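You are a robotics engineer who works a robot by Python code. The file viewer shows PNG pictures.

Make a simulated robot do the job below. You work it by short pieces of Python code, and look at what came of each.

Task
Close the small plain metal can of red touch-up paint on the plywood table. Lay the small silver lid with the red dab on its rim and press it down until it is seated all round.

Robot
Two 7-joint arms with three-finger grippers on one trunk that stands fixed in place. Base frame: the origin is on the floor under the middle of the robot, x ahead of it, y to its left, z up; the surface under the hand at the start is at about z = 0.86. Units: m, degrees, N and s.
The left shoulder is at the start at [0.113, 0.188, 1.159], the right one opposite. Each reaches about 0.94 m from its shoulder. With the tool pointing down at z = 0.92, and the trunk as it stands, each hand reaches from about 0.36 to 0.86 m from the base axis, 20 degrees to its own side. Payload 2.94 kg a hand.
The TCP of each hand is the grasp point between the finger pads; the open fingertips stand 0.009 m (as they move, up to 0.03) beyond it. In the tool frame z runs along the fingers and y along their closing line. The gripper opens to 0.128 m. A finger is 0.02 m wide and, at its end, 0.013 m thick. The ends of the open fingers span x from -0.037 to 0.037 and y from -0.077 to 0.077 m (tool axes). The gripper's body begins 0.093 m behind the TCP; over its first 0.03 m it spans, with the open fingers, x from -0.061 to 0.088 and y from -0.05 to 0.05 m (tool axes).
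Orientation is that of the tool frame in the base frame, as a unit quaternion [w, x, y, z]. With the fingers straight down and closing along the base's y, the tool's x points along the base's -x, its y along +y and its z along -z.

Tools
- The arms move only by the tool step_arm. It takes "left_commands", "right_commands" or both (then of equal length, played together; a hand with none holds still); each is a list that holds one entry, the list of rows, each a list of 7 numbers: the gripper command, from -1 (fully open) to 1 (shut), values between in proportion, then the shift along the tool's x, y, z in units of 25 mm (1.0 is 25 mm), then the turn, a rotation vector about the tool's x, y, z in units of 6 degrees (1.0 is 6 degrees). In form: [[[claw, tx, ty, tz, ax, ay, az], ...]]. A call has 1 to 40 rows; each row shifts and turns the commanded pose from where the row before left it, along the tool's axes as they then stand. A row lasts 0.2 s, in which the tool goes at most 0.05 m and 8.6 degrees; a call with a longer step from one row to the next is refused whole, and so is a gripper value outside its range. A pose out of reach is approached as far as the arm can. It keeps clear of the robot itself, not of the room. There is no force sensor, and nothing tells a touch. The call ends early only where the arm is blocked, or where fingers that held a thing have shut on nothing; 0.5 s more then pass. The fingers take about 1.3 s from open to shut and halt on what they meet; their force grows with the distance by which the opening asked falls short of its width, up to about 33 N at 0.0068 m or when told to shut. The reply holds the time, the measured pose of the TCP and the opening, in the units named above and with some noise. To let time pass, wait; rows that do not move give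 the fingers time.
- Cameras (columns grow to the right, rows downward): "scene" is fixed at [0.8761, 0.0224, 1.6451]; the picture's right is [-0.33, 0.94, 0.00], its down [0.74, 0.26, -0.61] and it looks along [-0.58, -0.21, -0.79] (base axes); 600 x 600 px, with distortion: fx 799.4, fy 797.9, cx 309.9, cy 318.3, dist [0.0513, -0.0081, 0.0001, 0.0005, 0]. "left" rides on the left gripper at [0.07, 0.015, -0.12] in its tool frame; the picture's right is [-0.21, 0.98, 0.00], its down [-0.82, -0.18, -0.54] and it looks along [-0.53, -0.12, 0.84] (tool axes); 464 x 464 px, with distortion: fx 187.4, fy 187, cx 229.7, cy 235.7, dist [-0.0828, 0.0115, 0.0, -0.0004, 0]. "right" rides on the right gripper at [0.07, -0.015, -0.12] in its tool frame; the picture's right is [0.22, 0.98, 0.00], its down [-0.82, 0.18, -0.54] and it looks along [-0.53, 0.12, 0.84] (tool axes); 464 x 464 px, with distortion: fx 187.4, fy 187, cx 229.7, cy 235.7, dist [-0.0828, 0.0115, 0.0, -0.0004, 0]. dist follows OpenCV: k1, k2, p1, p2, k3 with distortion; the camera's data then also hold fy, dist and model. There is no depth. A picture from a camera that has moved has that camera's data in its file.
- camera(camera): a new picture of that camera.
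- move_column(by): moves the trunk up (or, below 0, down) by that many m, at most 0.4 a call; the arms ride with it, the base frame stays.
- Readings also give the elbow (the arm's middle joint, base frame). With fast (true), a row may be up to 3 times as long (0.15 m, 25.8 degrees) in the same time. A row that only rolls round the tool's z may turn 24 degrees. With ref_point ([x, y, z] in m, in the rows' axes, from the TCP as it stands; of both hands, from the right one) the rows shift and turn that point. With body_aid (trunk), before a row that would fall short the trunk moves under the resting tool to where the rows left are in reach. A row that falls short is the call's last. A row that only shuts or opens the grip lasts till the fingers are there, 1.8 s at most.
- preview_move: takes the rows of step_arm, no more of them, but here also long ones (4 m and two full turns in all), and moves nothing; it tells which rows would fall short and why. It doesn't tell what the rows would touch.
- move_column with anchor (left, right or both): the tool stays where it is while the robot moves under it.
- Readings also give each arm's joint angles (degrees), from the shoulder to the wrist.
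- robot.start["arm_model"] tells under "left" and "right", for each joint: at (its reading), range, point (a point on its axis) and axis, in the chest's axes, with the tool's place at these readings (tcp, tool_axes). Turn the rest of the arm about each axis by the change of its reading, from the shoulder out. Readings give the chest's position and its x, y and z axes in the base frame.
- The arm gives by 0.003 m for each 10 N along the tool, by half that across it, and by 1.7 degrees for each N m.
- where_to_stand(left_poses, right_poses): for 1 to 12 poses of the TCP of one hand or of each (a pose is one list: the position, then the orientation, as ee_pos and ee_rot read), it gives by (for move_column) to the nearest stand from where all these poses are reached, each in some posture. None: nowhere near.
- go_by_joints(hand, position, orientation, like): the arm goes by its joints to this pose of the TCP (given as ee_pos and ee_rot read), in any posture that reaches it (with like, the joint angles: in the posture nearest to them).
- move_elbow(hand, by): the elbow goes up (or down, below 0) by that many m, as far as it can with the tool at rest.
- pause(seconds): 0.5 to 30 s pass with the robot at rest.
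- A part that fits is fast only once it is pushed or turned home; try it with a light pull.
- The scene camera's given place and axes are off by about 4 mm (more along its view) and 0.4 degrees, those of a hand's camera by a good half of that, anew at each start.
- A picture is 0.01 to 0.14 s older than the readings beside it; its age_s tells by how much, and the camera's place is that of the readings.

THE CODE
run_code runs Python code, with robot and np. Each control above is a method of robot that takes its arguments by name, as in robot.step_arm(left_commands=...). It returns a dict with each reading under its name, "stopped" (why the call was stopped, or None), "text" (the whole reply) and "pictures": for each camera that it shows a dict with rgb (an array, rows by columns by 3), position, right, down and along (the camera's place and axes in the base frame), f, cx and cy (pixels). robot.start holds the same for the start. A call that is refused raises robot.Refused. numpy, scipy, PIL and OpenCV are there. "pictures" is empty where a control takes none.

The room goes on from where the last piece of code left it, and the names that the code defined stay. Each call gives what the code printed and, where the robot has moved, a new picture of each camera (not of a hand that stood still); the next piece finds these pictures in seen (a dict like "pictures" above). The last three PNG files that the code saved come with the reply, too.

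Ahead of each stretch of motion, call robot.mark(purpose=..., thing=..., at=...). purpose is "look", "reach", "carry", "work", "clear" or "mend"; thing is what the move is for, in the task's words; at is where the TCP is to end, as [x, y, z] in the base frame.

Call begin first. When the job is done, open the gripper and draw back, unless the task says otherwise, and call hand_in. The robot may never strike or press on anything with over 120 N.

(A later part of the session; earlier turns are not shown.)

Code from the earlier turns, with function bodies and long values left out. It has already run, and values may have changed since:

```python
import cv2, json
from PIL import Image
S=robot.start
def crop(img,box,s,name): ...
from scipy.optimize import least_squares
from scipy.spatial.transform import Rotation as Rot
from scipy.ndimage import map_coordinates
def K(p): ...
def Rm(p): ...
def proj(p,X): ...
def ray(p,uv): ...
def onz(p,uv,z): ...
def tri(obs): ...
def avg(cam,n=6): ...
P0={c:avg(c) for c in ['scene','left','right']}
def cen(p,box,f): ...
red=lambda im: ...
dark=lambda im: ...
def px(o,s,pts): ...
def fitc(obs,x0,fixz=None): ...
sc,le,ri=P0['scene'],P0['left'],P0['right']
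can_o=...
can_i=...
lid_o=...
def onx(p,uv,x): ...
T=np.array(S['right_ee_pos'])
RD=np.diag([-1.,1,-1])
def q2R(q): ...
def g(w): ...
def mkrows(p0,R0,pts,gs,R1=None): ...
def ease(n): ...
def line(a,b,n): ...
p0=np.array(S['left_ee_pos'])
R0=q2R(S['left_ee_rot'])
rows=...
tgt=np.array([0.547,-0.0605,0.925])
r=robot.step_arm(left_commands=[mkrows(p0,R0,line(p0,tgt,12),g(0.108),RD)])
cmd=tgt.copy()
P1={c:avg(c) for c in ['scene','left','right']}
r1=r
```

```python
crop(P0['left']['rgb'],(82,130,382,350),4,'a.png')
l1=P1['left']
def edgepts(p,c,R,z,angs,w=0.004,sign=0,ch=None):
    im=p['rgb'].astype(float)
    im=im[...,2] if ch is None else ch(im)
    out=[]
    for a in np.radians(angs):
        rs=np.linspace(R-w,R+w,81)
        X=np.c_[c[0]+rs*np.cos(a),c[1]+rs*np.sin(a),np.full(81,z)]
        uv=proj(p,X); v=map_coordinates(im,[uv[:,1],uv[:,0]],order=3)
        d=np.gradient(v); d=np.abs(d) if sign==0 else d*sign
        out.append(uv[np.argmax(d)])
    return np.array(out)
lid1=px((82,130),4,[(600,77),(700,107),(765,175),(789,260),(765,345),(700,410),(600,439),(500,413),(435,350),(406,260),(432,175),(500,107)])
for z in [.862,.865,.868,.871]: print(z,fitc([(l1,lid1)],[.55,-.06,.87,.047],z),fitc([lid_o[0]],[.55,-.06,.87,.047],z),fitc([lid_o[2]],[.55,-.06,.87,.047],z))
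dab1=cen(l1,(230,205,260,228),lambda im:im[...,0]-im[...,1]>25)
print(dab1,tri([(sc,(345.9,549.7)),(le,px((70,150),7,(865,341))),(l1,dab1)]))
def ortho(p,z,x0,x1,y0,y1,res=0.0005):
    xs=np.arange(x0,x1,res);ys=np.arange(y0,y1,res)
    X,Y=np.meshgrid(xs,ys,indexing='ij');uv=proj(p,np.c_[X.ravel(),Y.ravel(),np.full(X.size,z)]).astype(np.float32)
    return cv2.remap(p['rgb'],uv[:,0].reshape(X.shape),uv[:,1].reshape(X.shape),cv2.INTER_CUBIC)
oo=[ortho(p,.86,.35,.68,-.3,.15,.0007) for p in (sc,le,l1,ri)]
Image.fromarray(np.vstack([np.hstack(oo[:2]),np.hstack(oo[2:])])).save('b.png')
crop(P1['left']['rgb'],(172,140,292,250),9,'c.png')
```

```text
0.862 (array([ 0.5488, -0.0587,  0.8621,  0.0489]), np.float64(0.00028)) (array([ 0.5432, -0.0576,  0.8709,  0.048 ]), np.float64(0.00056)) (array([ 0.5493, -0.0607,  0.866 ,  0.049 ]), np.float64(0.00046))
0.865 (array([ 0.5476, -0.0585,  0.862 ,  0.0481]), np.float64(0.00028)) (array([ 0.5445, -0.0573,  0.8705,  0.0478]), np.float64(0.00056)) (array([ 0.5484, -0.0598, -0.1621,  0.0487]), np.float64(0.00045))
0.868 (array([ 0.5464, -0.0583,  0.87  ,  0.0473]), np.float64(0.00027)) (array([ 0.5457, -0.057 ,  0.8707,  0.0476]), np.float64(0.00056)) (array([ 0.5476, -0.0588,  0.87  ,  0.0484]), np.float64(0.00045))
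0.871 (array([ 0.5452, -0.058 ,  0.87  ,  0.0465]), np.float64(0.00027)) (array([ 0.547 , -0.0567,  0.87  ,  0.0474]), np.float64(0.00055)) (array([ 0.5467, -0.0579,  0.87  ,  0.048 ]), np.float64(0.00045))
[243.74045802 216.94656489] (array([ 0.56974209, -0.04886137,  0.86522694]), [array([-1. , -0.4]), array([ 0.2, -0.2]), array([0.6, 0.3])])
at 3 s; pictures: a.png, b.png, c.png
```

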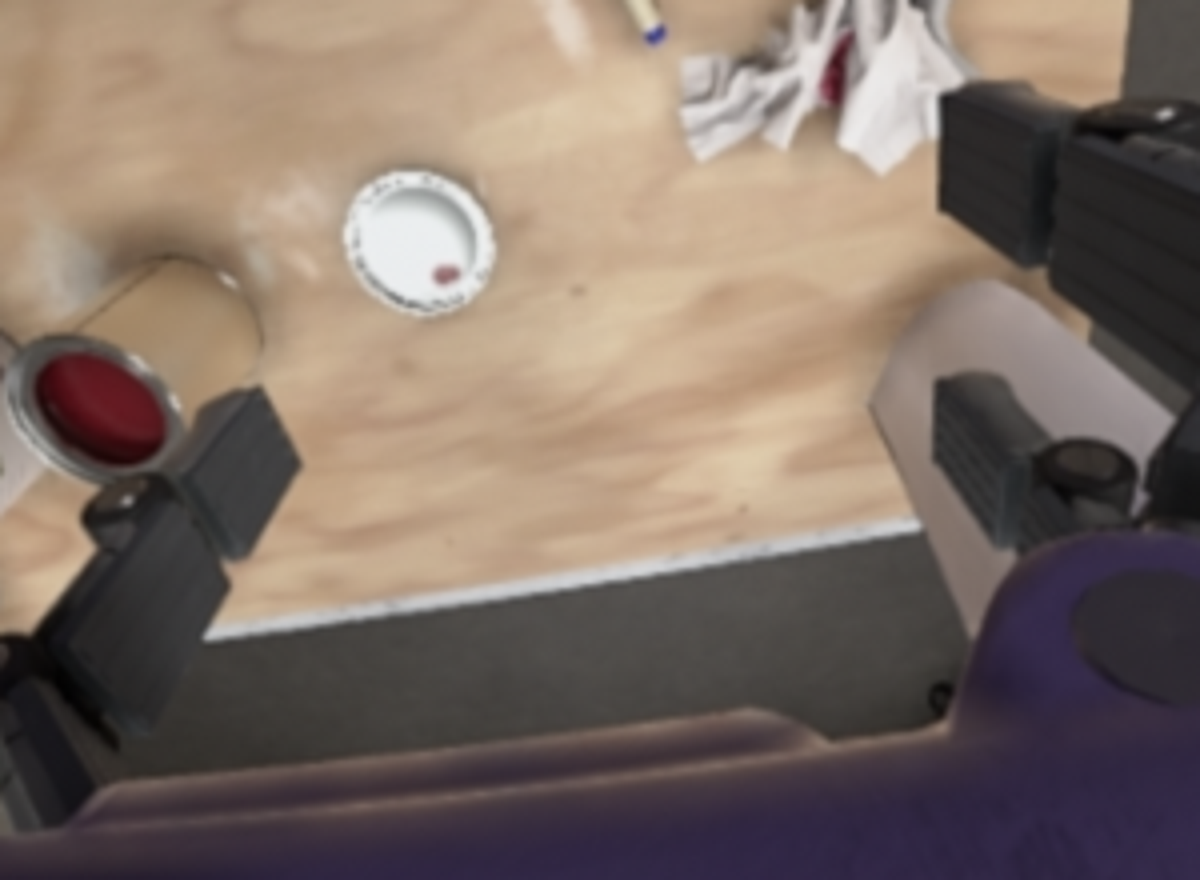

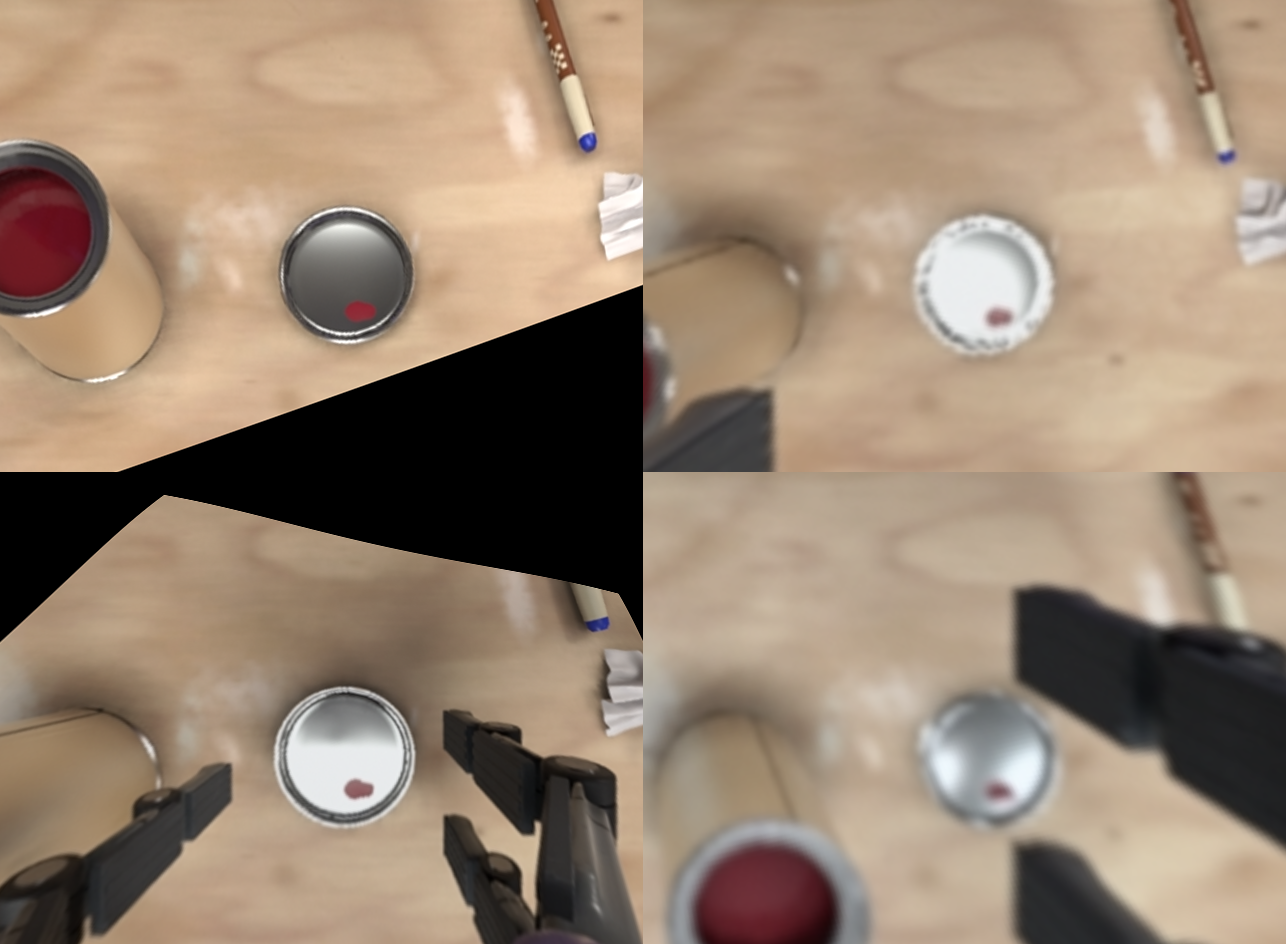

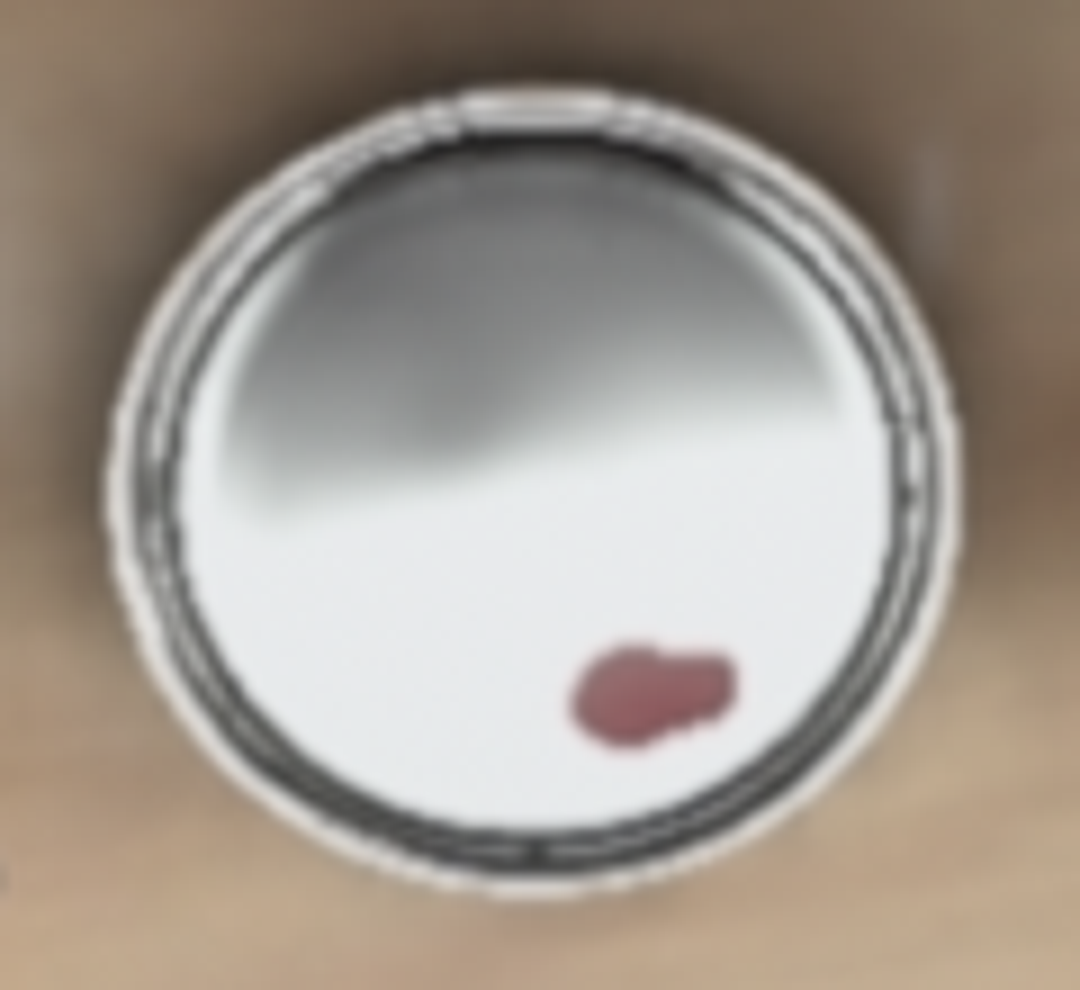

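```python
from scipy.ndimage import gaussian_filter as gf
def feat(p,c,h,res=.0005):
    o=ortho(p,.861,c[0]-h,c[0]+h-1e-6,c[1]-h,c[1]+h-1e-6,res).astype(np.float32)+1
    f=np.log(o[...,2]); return (gf(f,3)-gf(f,18)).astype(np.float32)
def match(pa,pb,c,h):
    A=feat(pa,c,h+.007)[14:-14,14:-14];B=feat(pb,c,h+.007)
    m=cv2.matchTemplate(B,A,cv2.TM_CCOEFF_NORMED);i,j=np.unravel_index(m.argmax(),m.shape)
    d=np.array([i-14,j-14])*.0005
    return m.max(),d,proj(pb,[c[0]+d[0],c[1]+d[1],.861])[0]
views={'sc':sc,'le':le,'l1':l1,'ri':ri}
TF=[]
for c,h,vs in [((.497,-.135),.02,['le','l1','ri']),((.535,-.15),.02,['le','l1','ri']),((.437,.055),.022,['le']),((.455,.06),.015,['le','l1']),((.363,.128),.012,['le','ri']),((.40,-.11),.03,['le','ri']),((.38,-.26),.03,['le','ri']),((.39,-.01),.03,['le','ri']),((.35,-.34),.03,['le','ri'])]:
    o=[('sc',proj(sc,[*c,.861])[0])]
    for v in vs:
        s,d,uv=match(sc,views[v],c,h); print(c,v,round(float(s),2),d)
        if s>.7:o.append((v,uv))
    if len(o)>1: TF.append(o)
def corr(p,e):
    q=dict(p);R=Rm(p); q['position']=p['position']+e[:3]@R
    R2=Rot.from_rotvec(e[3:]).as_matrix()@R; q['right'],q['down'],q['along']=R2; return q
def tips(w,ext): return np.array([[.01,-w/2,ext],[-.01,-w/2,ext],[.037,w/2,ext],[.017,w/2,ext],[-.017,w/2,ext],[-.037,w/2,ext]])
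tip0=px((82,130),4,[(260,386),(302,464),(940,95),(939,208),(935,380),(934,457)])
tip1=px((82,130),4,[(322,354),(358,430),(859,95),(862,200),(868,366),(869,440)])
tipr=px((0,130),3,[(437,199),(441,277),(981,211),(950,273),(893,381),(869,425)])
def W(r,h,X): return np.array(r[h+'_ee_pos'])+X@q2R(r[h+'_ee_rot']).T
def circ(p,uv,c): 
    X=onz(p,uv,c[2]); return (np.linalg.norm(X[:,:2]-c[:2],axis=1)-c[3])/np.linalg.norm(X-p['position'],axis=1)*p['f']
def res(x,show=False):
    es,el,er=x[:6],x[6:12],x[12:18]; ext,zt=x[18:20]; L=x[20:24];CO=x[24:28];CI=np.r_[x[24:26],x[28:30]];D=x[30:33];b=x[33:36]
    V={'sc':corr(sc,es),'le':corr(le,el),'l1':corr(l1,el),'ri':corr(ri,er)}
    R={}
    R['prior']=np.r_[es/np.r_[.003,.003,.005,[np.radians(.3)]*3],el/np.r_[[.002]*3,[np.radians(.2)]*3],er/np.r_[[.002]*3,[np.radians(.2)]*3],b/.5]
    R['t0']=(proj(V['le'],W(S,'left',tips(.1277,.009)))-tip0).ravel()/.7
    R['t1']=(proj(V['l1'],W(r1,'left',tips(.108,ext)))-tip1).ravel()/.7
    R['tr']=(proj(V['ri'],W(S,'right',tips(.1279,.009)))-tipr).ravel()/.8
    R['ts']=np.r_[(proj(V['sc'],W(r1,'left',tips(.108,ext)[[0,1,5]]))-px((250,420),6,[(287,355),(246,456),(842,822)])).ravel(),
       (proj(V['sc'],W(S,'right',tips(.1279,.009)[[0,1,5]]))-px((40,20),5,[(340,590),(284,660),(875,918)])).ravel(),
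       (proj(V['sc'],W(S,'left',tips(.1277,.009)[[1]]))-px((430,160),7,[(262,930)])).ravel()]/.8
    R['lid']=np.r_[circ(V['sc'],lid_o[0][1],L),circ(V['le'],lid_o[2][1],L)-b[0],circ(V['l1'],lid1,L)-b[0],circ(V['ri'],lid_o[1][1],L)]/.6
    R['co']=np.r_[circ(V['sc'],can_o[0][1],CO),circ(V['le'],can_o[2][1],CO),circ(V['ri'],can_o[1][1],CO)]/.7
    R['ci']=np.r_[circ(V['sc'],can_i[0][1],CI),circ(V['le'],can_i[2][1],CI)-b[1],circ(V['ri'],can_i[1][1],CI)-b[2]]/.6
    R['dab']=np.r_[proj(V['sc'],D)[0]-(345.9,549.7),proj(V['le'],D)[0]-px((70,150),7,(865,341)),proj(V['l1'],D)[0]-dab1,proj(V['ri'],D)[0]-px((190,190),7,(768,386))]/.4
    R['tf']=np.concatenate([(proj(V[v],[*x[36+2*i:38+2*i],zt])[0]-uv)/.6 for i,o in enumerate(TF) for v,uv in o])
    if show:
        for k in R: print(k,np.sqrt(np.mean(R[k]**2)).round(2), R[k].round(1) if k[0]=='t' else '')
    return np.concatenate(list(R.values()))
x0=np.r_[np.zeros(18),.019,.86,.5465,-.058,.868,.0475,.5665,-.2375,.981,.052,.976,.038,.57,-.049,.865,0,0,0,np.concatenate([onz(sc,o[0][1],.861)[0,:2] for o in TF])]
sol=least_squares(res,x0,x_scale='jac');x=sol.x;res(x,True)
sd=np.sqrt(np.diag(np.linalg.inv(sol.jac.T@sol.jac)))
np.set_printoptions(suppress=True,precision=4,linewidth=150)
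print(x[:18].reshape(3,6));print(x[18:36]);print(sd[18:36])
```

```text
(0.497, -0.135) le 0.97 [ 0.002  -0.0015]
(0.497, -0.135) l1 0.99 [ 0.0015 -0.001 ]
(0.497, -0.135) ri 0.93 [ 0.0035 -0.003 ]
(0.535, -0.15) le 0.98 [ 0.0015 -0.0015]
(0.535, -0.15) l1 0.72 [-0.0005 -0.0015]
(0.535, -0.15) ri 0.96 [ 0.003  -0.0025]
(0.437, 0.055) le 0.99 [ 0.003  -0.0025]
(0.455, 0.06) le 0.99 [ 0.0035 -0.0025]
(0.455, 0.06) l1 0.99 [ 0.0025 -0.001 ]
(0.363, 0.128) le 1.0 [ 0.004  -0.0025]
(0.363, 0.128) ri 0.98 [ 0.0065 -0.004 ]
(0.4, -0.11) le 0.98 [ 0.003  -0.0015]
(0.4, -0.11) ri 0.97 [ 0.005  -0.0025]
(0.38, -0.26) le 0.99 [ 0.0025 -0.001 ]
(0.38, -0.26) ri 0.87 [ 0.0045 -0.0015]
(0.39, -0.01) le 0.94 [ 0.003  -0.0025]
(0.39, -0.01) ri 0.94 [ 0.005  -0.0035]
(0.35, -0.34) le 0.96 [0.0025 0.0005]
(0.35, -0.34) ri 0.9 [0.004  0.0015]
prior 0.93 
t0 1.25 [ 1.5 -0.9  1.6  0.4  0.5 -3.2  0.6 -0.1  0.8 -0.9  0.2  0.9]
t1 1.31 [ 0.8 -0.2  0.9  1.1 -2.   0.3 -1.2  2.8 -1.2  0.2 -0.8  1.5]
tr 1.16 [ 0.8  1.3 -0.4 -1.2  0.7 -1.9 -1.4  1.6  0.4 -1.7 -0.6  0.5]
ts 0.71 [ 0.6 -0.2  0.7  0.6 -1.  -0.3 -0.3 -0.7  0.8 -1.3 -1.  -0.7 -0.2  0.4]
lid 0.67 
co 0.9 
ci 0.57 
dab 0.35 
tf 0.41 [ 0.1  0.1  0.2  0.  -0.3  0.1  0.2  0.   0.3 -1.2 -0.1 -0.3  0.6  1.3
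 -0.1 -0.6 -0.3 -0.1  0.6 -0.1  0.2  0.2  0.7 -0.5 -0.5 -0.  -0.2 -0.
  0.6 -0.1 -0.3 -0.1 -0.2  0.   0.3 -0.2  0.1 -0.  -0.2 -0.   0.2 -0.2
  0.2 -0.  -0.4 -0.3  0.8 -0.1 -0.   0.2  0.7  0.3 -0.1 -0.1 -1.2  0.1]
[[-0.002   0.0006  0.0029  0.0055  0.001  -0.0058]
 [-0.0002  0.0021  0.0046 -0.0015  0.0009 -0.0013]
 [-0.0009 -0.0027  0.0006  0.0064 -0.0011 -0.0009]]
[ 0.0186  0.8586  0.5505 -0.0596  0.8642  0.0475  0.569  -0.2391  0.9775  0.0522  0.9731  0.0387  0.574  -0.0507  0.8605  0.1961 -0.5576 -0.6034]
[0.0005 0.0008 0.0003 0.0003 0.0007 0.0002 0.0003 0.0004 0.0006 0.0002 0.0006 0.0002 0.0004 0.0003 0.0009 0.1788 0.2263 0.2083]
at 3 s; pictures: none, as the robot has not moved
```

```python
TP=np.array([.01,.027,0,0])
def tips(w,ext):
    h,o,dz,dy=TP; w=w+2*dy; ext=ext+dz
    return np.array([[h,-w/2,ext],[-h,-w/2,ext],[o+h,w/2,ext],[o-h,w/2,ext],[-o+h,w/2,ext],[-o-h,w/2,ext]])
def res2(y,show=False):
    TP[:]=y[-4:]
    return np.r_[res(y[:-4],show),(y[-4:]-[.01,.027,0,0])/[.001,.0005,.001,.0005]]
sol=least_squares(res2,np.r_[x0,.01,.027,0,0],x_scale='jac');x=sol.x;res2(x,True)
sd=np.sqrt(np.diag(np.linalg.inv(sol.jac.T@sol.jac)))
print(x[:18].reshape(3,6));print(x[18:36]);print(sd[18:36]);print(x[-4:])
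```

```text
prior 0.85 
t0 0.91 [ 1.3 -0.2  0.7 -0.3  0.8 -2.   0.9 -1.   1.  -0.4  0.4  0.1]
t1 0.94 [ 0.5  0.5  0.   0.4 -1.6  1.3 -0.9  1.8 -1.   0.5 -0.6  0.6]
tr 1.06 [ 0.4  1.9 -0.7 -2.1  0.5 -1.  -0.9  1.1  0.4 -1.3 -0.1 -0.1]
ts 0.62 [-0.4  0.4 -0.   0.3 -0.3  0.1 -0.9 -0.2  0.7 -1.5  0.5 -0.3 -0.9  0.2]
lid 0.67 
co 0.88 
ci 0.55 
dab 0.35 
tf 0.43 [ 0.  -0.1  0.2  0.  -0.1  0.1  0.2  0.   0.2 -1.3 -0.2 -0.3  0.7  1.4 -0.1 -0.6 -0.2 -0.1  0.6 -0.1  0.6  0.1  0.8 -0.6 -0.8  0.1 -0.2  0.   0.5
 -0.1 -0.3 -0.2 -0.2  0.   0.3 -0.2  0.1 -0.  -0.3 -0.1  0.2 -0.1  0.3  0.1 -0.3 -0.3  0.8 -0.1 -0.1  0.2  0.6  0.1 -0.  -0.1 -1.1  0.2]
[[-0.0027  0.0003  0.0019  0.005   0.0001 -0.0049]
 [-0.0001  0.0025  0.0032 -0.0014  0.0005 -0.0011]
 [-0.0009 -0.0023 -0.0009  0.0064 -0.0009 -0.0008]]
[ 0.0188  0.8595  0.5503 -0.0595  0.8652  0.0475  0.569  -0.2391  0.9784  0.0522  0.974   0.0387  0.5739 -0.0506  0.8615  0.2392 -0.5456 -0.5761]
[0.0005 0.0011 0.0003 0.0003 0.0011 0.0002 0.0003 0.0004 0.001  0.0002 0.001  0.0002 0.0004 0.0003 0.0012 0.1803 0.2263 0.2085]
[ 0.0096  0.0271 -0.0005  0.0007]
at 3 s; pictures: none, as the robot has not moved
```

```python
ES,EL,ER=x[:6].copy(),x[6:12].copy(),x[12:18].copy()
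def snap(n=6):
    return {'scene':corr(avg('scene',n),ES),'left':corr(avg('left',n),EL),'right':corr(avg('right',n),ER)}
def brief(r): print(r['stopped'],r['t'],r['left_ee_pos'],r['left_ee_rot'],r['left_opening'],r['left_elbow'],r['right_ee_pos'])
tgt=np.array([0.5497,-0.0608,0.8852])
robot.mark(purpose="reach",thing="small silver lid with the red dab",at=tgt.tolist())
rows=mkrows(cmd,RD,line(cmd,tgt,5),g(0.108))+[[g(0.087),0,0,0,0,0,0]]
r=robot.step_arm(left_commands=[rows]); brief(r); cmd=tgt.copy()
P2=snap(); r2=r
crop(P2['left']['rgb'],(132,140,342,320),6,'a.png')
crop(P2['scene']['rgb'],(250,420,450,600),6,'b.png')
```

```text
None 5.6 [0.5495, -0.0632, 0.8846] [0.0, -0.001, 1.0, -0.001] 0.0901 [0.4711, 0.2654, 1.1459] [0.3907, -0.2912, 1.1622]
at 6 s; pictures: scene, left, a.png, b.png
```

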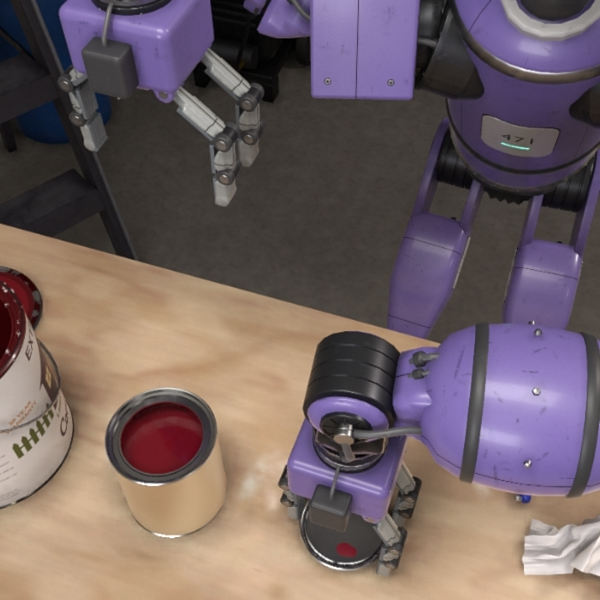

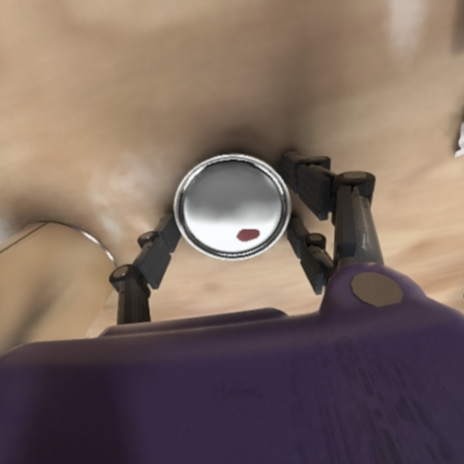

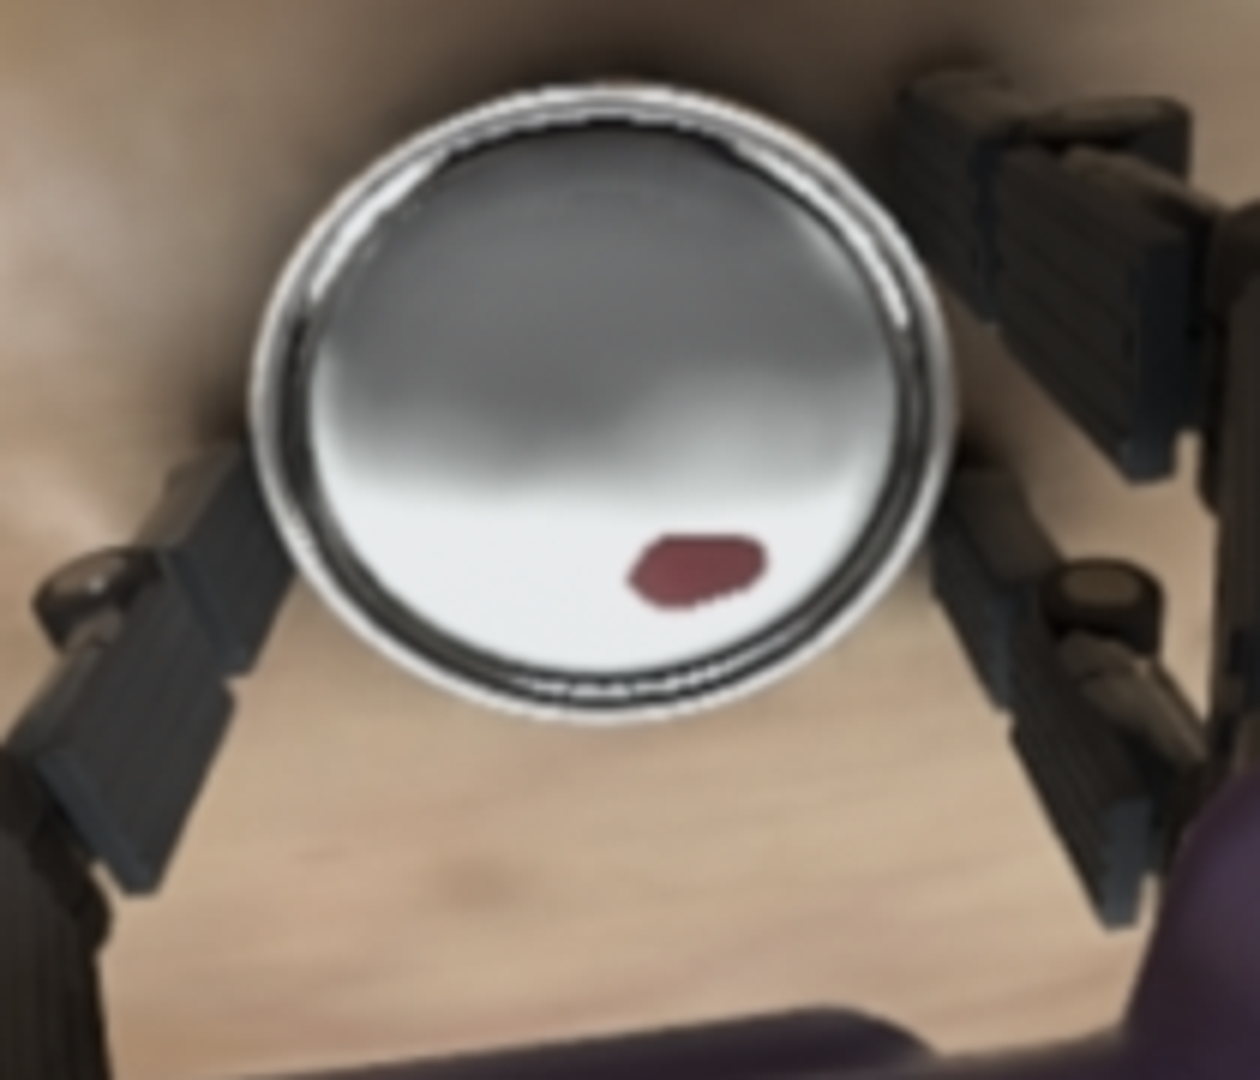

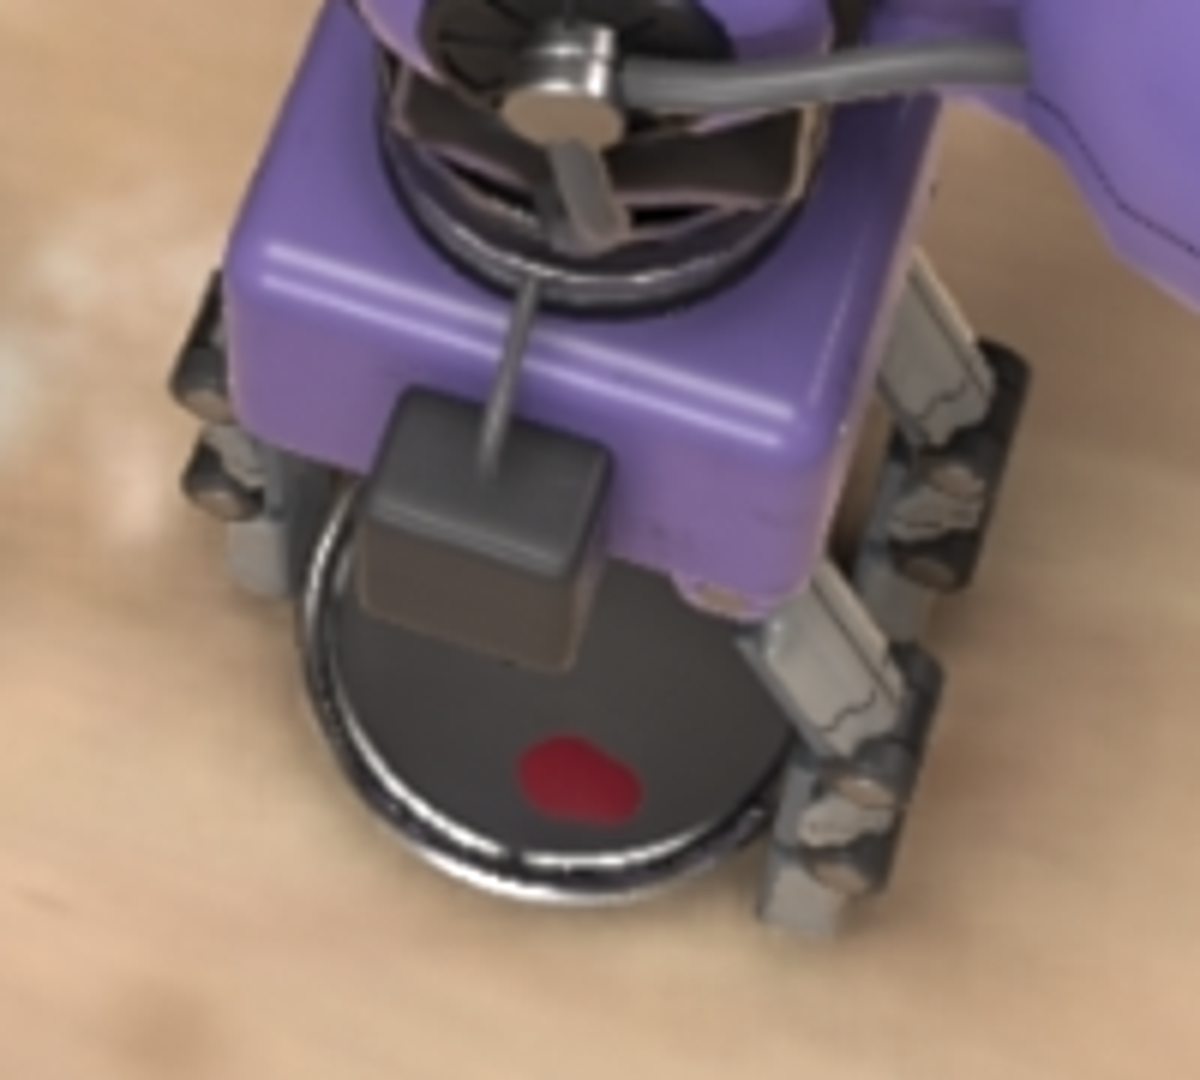

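```python
l2=P2['left']
rr=robot.camera(camera='left'); print(rr['text'])
print(corr(l1,EL)['position']-r1['left_ee_pos'], l2['position']-r2['left_ee_pos'])
lid2=px((132,140),6,[(610,81),(770,120),(890,220),(957,400),(915,560),(790,680),(610,727),(430,685),(300,570),(249,400),(300,230),(430,122)])
L1=corr(l1,EL)
print(fitc([(l2,lid2),(L1,lid1)],[.55,-.06,.865,.047]))
for z in (.864,.8655,.867): print(z,fitc([(l2,lid2)],[.55,-.06,.865,.047],z),fitc([(L1,lid1)],[.55,-.06,.865,.047],z))
print(cen(P2['scene'],(330,535,365,562),red))
```

```text
taken
[-0.0665  0.0147  0.1185] [-0.0653  0.0159  0.1172]
(array([ 0.5491, -0.0594,  0.869 ,  0.0465]), np.float64(0.00045))
0.864 (array([ 0.5517, -0.0603,  0.869 ,  0.0481]), np.float64(0.0003)) (array([ 0.5509, -0.0594,  0.865 ,  0.048 ]), np.float64(0.00028))
0.8655 (array([ 0.551 , -0.0601,  0.865 ,  0.0476]), np.float64(0.0003)) (array([ 0.5503, -0.0593,  0.865 ,  0.0476]), np.float64(0.00027))
0.867 (array([ 0.5502, -0.06  ,  0.865 ,  0.0471]), np.float64(0.00029)) (array([ 0.5497, -0.0592,  0.865 ,  0.0472]), np.float64(0.00027))
[345.8276 549.6724]
at 6 s; pictures: none, as the robot has not moved
```

```python
print({k:v for k,v in rr.items() if k!='pictures'})
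for i in range(3):
    p=robot.camera(camera='left')['pictures']['left']; print(p['position'],p['along'],p['right'])
print(l1['position'],l1['along'],l1['right'])
print(le['position'],le['along'],le['right'])
print(r2['text'])
print({k:(v['position']) for k,v in r2['pictures'].items()})
```

```text
{'stopped': None, 'text': 'taken', 'taken': ''}
[ 0.4805 -0.0464  1.0031] [ 0.5282 -0.1163 -0.8411] [ 0.2136  0.9769 -0.0009]
[ 0.4805 -0.0464  1.0031] [ 0.5282 -0.1163 -0.8411] [ 0.2136  0.9769 -0.0009]
[ 0.4805 -0.0464  1.0031] [ 0.5282 -0.1163 -0.8411] [ 0.2136  0.9769 -0.0009]
[ 0.4771 -0.0447  1.0444] [ 0.5275 -0.1149 -0.8417] [ 0.2128  0.9771 -0.0001]
[0.4148 0.0826 1.3253] [ 0.5282 -0.1168 -0.8411] [ 0.2134  0.977  -0.0018]
t: 5.6
left_ee_pos: [0.5495, -0.0632, 0.8846]
left_ee_rot: [0.0, -0.001, 1.0, -0.001]
left_opening: 0.0901
left_joint angles: [115.2, 42.4, -77.6, 98.6, 88.8, -86.1, 81.8]
left_elbow: [0.4711, 0.2654, 1.1459]
right_ee_pos: [0.3907, -0.2912, 1.1622]
right_ee_rot: [0.0, 0.0, 1.0, -0.001]
right_opening: 0.1279
right_joint angles: [50.4, 118.6, 14.7, 119.8, -50.5, 102.7, -132.5]
right_elbow: [0.1597, -0.5185, 1.308]
left joints allow a turn about the tool's z of: [250.0, -90.0]
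trunk travel left (down, up): [-0.355, 0.193]
chest position: [0.0647, 0.0005, 1.1486]
chest axes: [[0.8502, 0.0, -0.5265], [0.0, 1.0, 0.0], [0.5265, 0.0, 0.8502]]
{}
at 6 s; pictures: none, as the robot has not moved
```

```python
def bez(Pc,n):
    Pc=np.array(Pc,float);t=np.linspace(0,1,400)[:,None]
    B=(1-t)**3*Pc[0]+3*(1-t)**2*t*Pc[1]+3*(1-t)*t*t*Pc[2]+t**3*Pc[3]
    s=np.r_[0,np.cumsum(np.linalg.norm(np.diff(B,axis=0),axis=1))];s/=s[-1]
    return [np.array([np.interp(u,s,B[:,k]) for k in range(3)]) for u in ease(n)]
tgt=np.array([0.5685,-0.2402,1.018])
robot.mark(purpose="carry",thing="small silver lid, to the small can's rim",at=tgt.tolist())
pts=bez([cmd,cmd+[0,0,.175],[.555,-.11,1.075],tgt],14)
r=robot.step_arm(left_commands=[mkrows(cmd,RD,pts,g(0.087))]); brief(r); cmd=tgt.copy()
P3=snap(); r3=r
print(robot.camera(camera='left')['pictures']['left']['position'])
crop(P3['left']['rgb'],(132,120,342,300),6,'a.png')
crop(P3['scene']['rgb'],(70,340,270,520),6,'b.png')
crop(P3['right']['rgb'],(180,200,300,320),9,'c.png')
```

```text
None 7.9 [0.5612, -0.1514, 1.0475] [-0.002, 0.0, 1.0, 0.0] 0.0901 [0.471, 0.1452, 1.1501] [0.3906, -0.2911, 1.1624]
[ 0.4926 -0.1361  1.1684]
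at 8 s; pictures: scene, left, a.png, b.png, c.png
```

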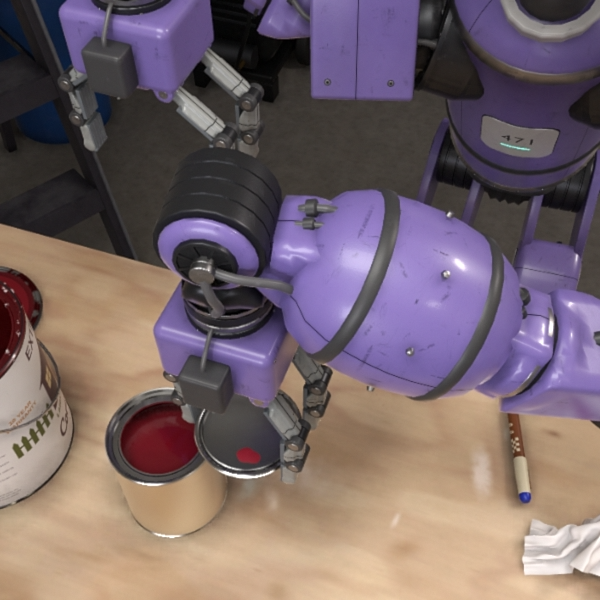

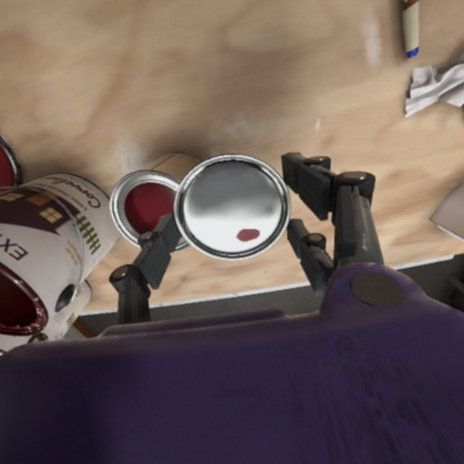

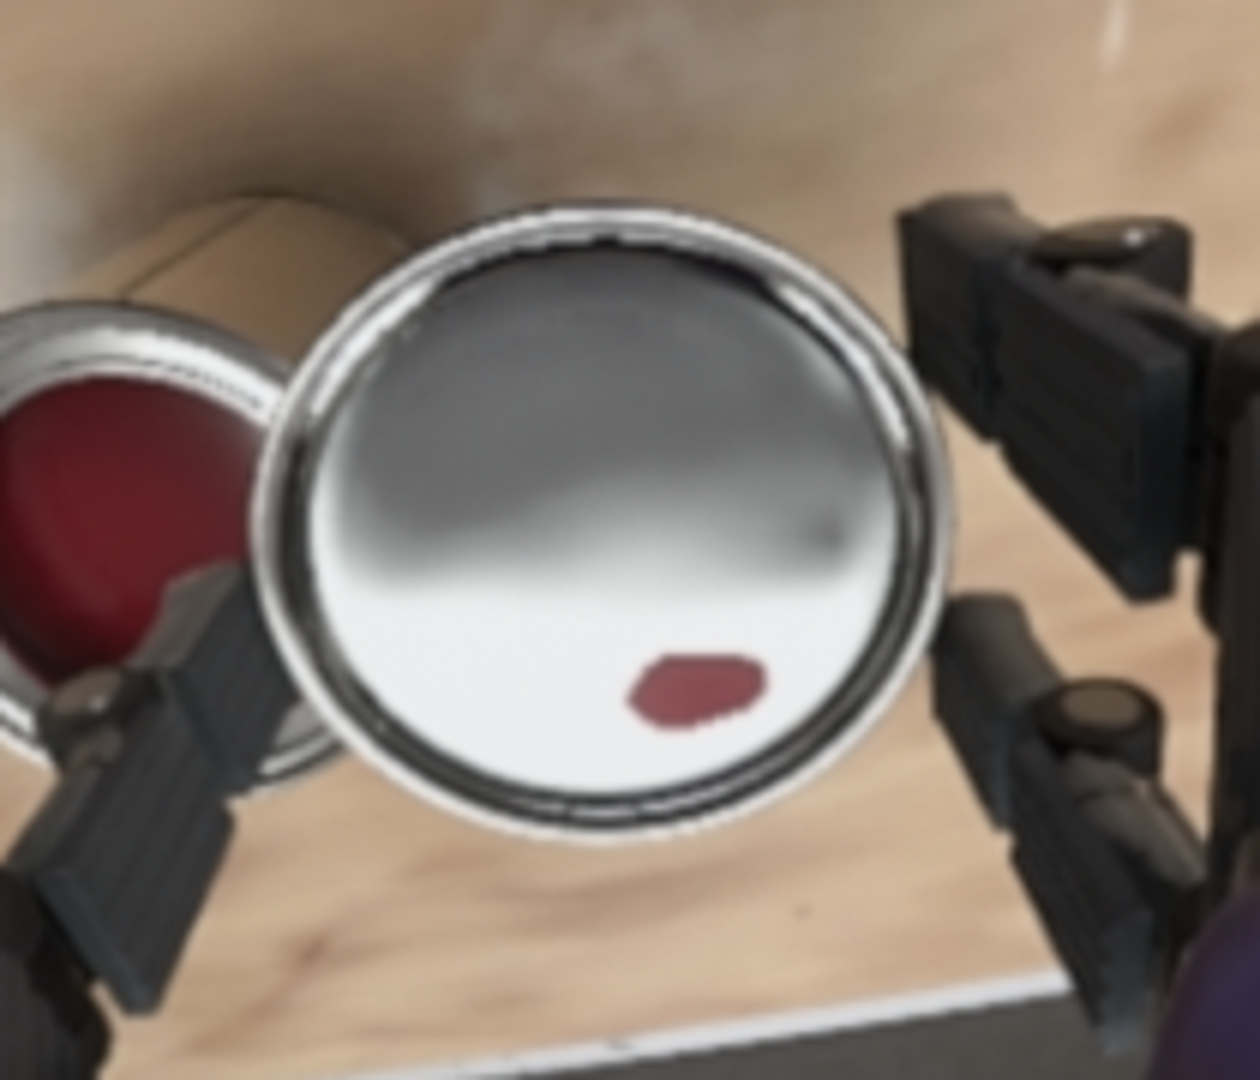

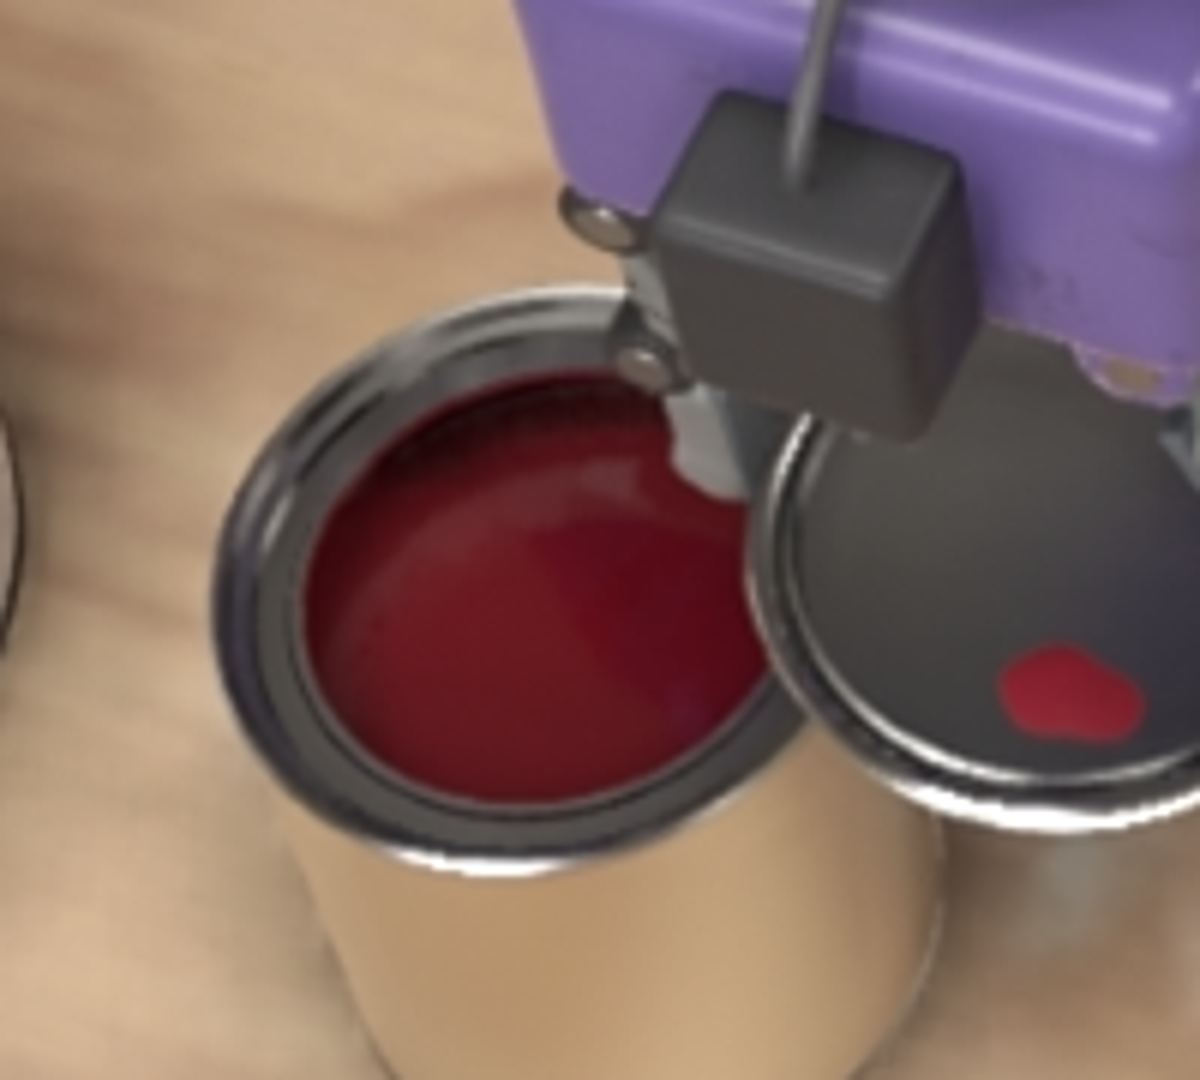

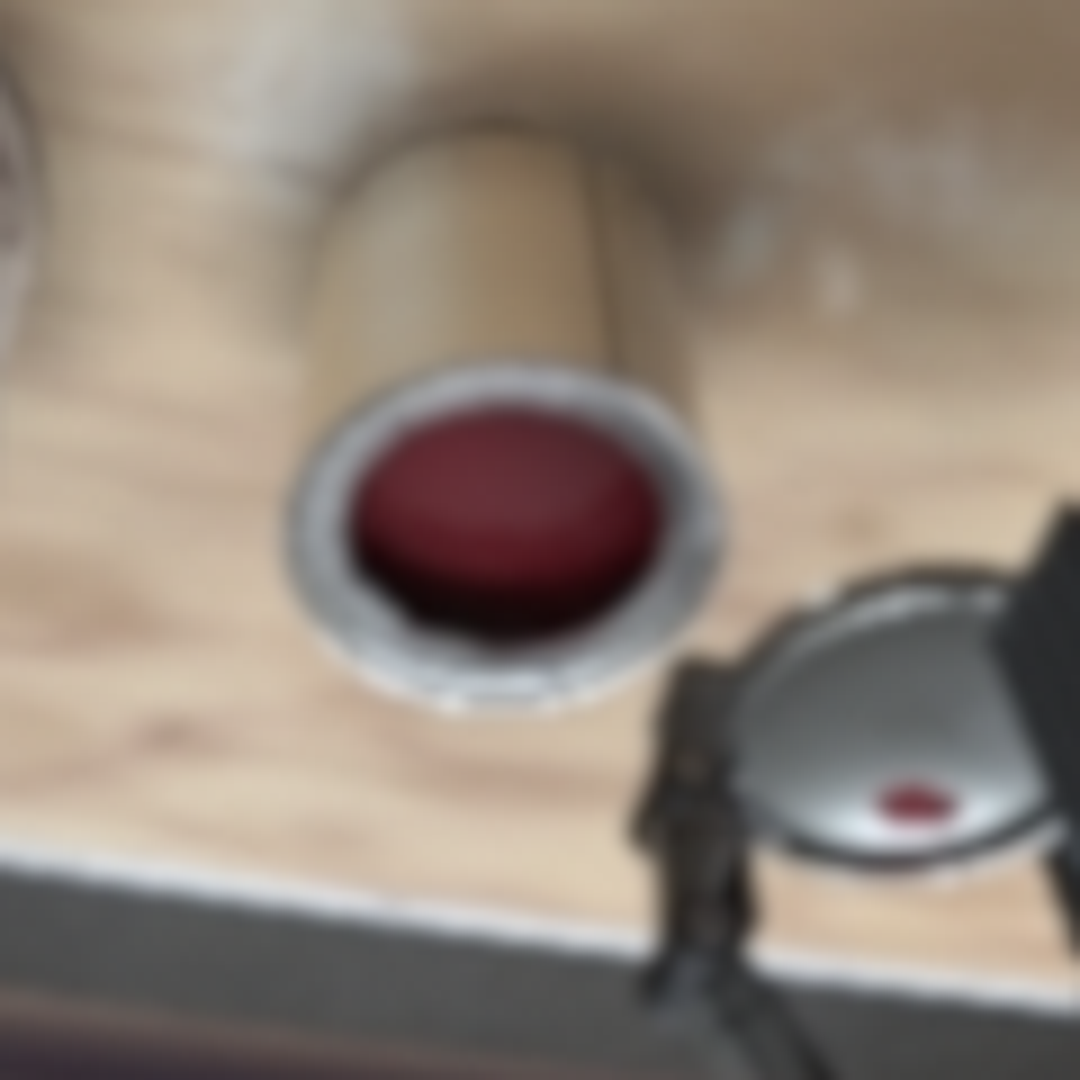

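```python
print(r3['text']); print(np.array(pts))
cur=np.array(r3['left_ee_pos'])
print(robot.preview_move(left_commands=[mkrows(cur,RD,line(cur,tgt,5)+[tgt-[0,0,.02]],g(0.087))])['text'])
```

```text
t: 7.9
left_ee_pos: [0.5612, -0.1514, 1.0475]
left_ee_rot: [-0.002, 0.0, 1.0, 0.0]
left_opening: 0.0901
left_joint angles: [118.7, 22.9, -49.2, 79.3, 82.1, -114.9, 79.7]
left_elbow: [0.471, 0.1452, 1.1501]
left hand out of reach, approached as far as the arm can: row 9 (row 9: the arm would meet the robot's body; short by 0.005 m and 0.0 degrees)
right_ee_pos: [0.3906, -0.2911, 1.1624]
right_ee_rot: [0.0, 0.0, 1.0, -0.001]
right_opening: 0.1279
right_joint angles: [50.5, 118.7, 14.8, 119.7, -50.5, 102.8, -132.5]
right_elbow: [0.1597, -0.5185, 1.308]
left joints allow a turn about the tool's z of: [60.0, -90.0]
trunk travel left (down, up): [-0.355, 0.193]
chest position: [0.0649, -0.0, 1.1472]
chest axes: [[0.8497, -0.0002, -0.5272], [0.0001, 1.0, -0.0002], [0.5272, 0.0001, 0.8497]]
[[ 0.5497 -0.0608  0.8897]
 [ 0.5497 -0.061   0.9024]
 [ 0.5498 -0.0616  0.9218]
 [ 0.55   -0.0635  0.9466]
 [ 0.5504 -0.0676  0.9752]
 [ 0.5514 -0.0764  1.0056]
 [ 0.5533 -0.0944  1.0329]
 [ 0.5563 -0.1236  1.0468]
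 [ 0.5596 -0.155   1.0463]
 [ 0.5626 -0.183   1.0397]
 [ 0.565  -0.2064  1.0318]
 [ 0.5669 -0.2245  1.0247]
 [ 0.5681 -0.2361  1.0198]
 [ 0.5685 -0.2402  1.018 ]]
every row is in reach
at 8 s; pictures: scene
```

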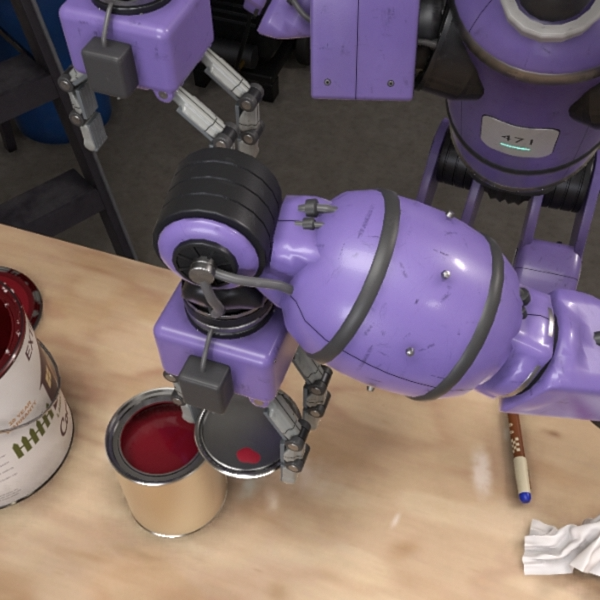

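```python
l3,s3,ri3=P3['left'],P3['scene'],P3['right']
crop(l3['rgb'],(100,150,210,260),10,'a.png')
crop(s3['rgb'],(180,385,310,495),9,'b.png')
```

```text
at 8 s; pictures: a.png, b.png
```

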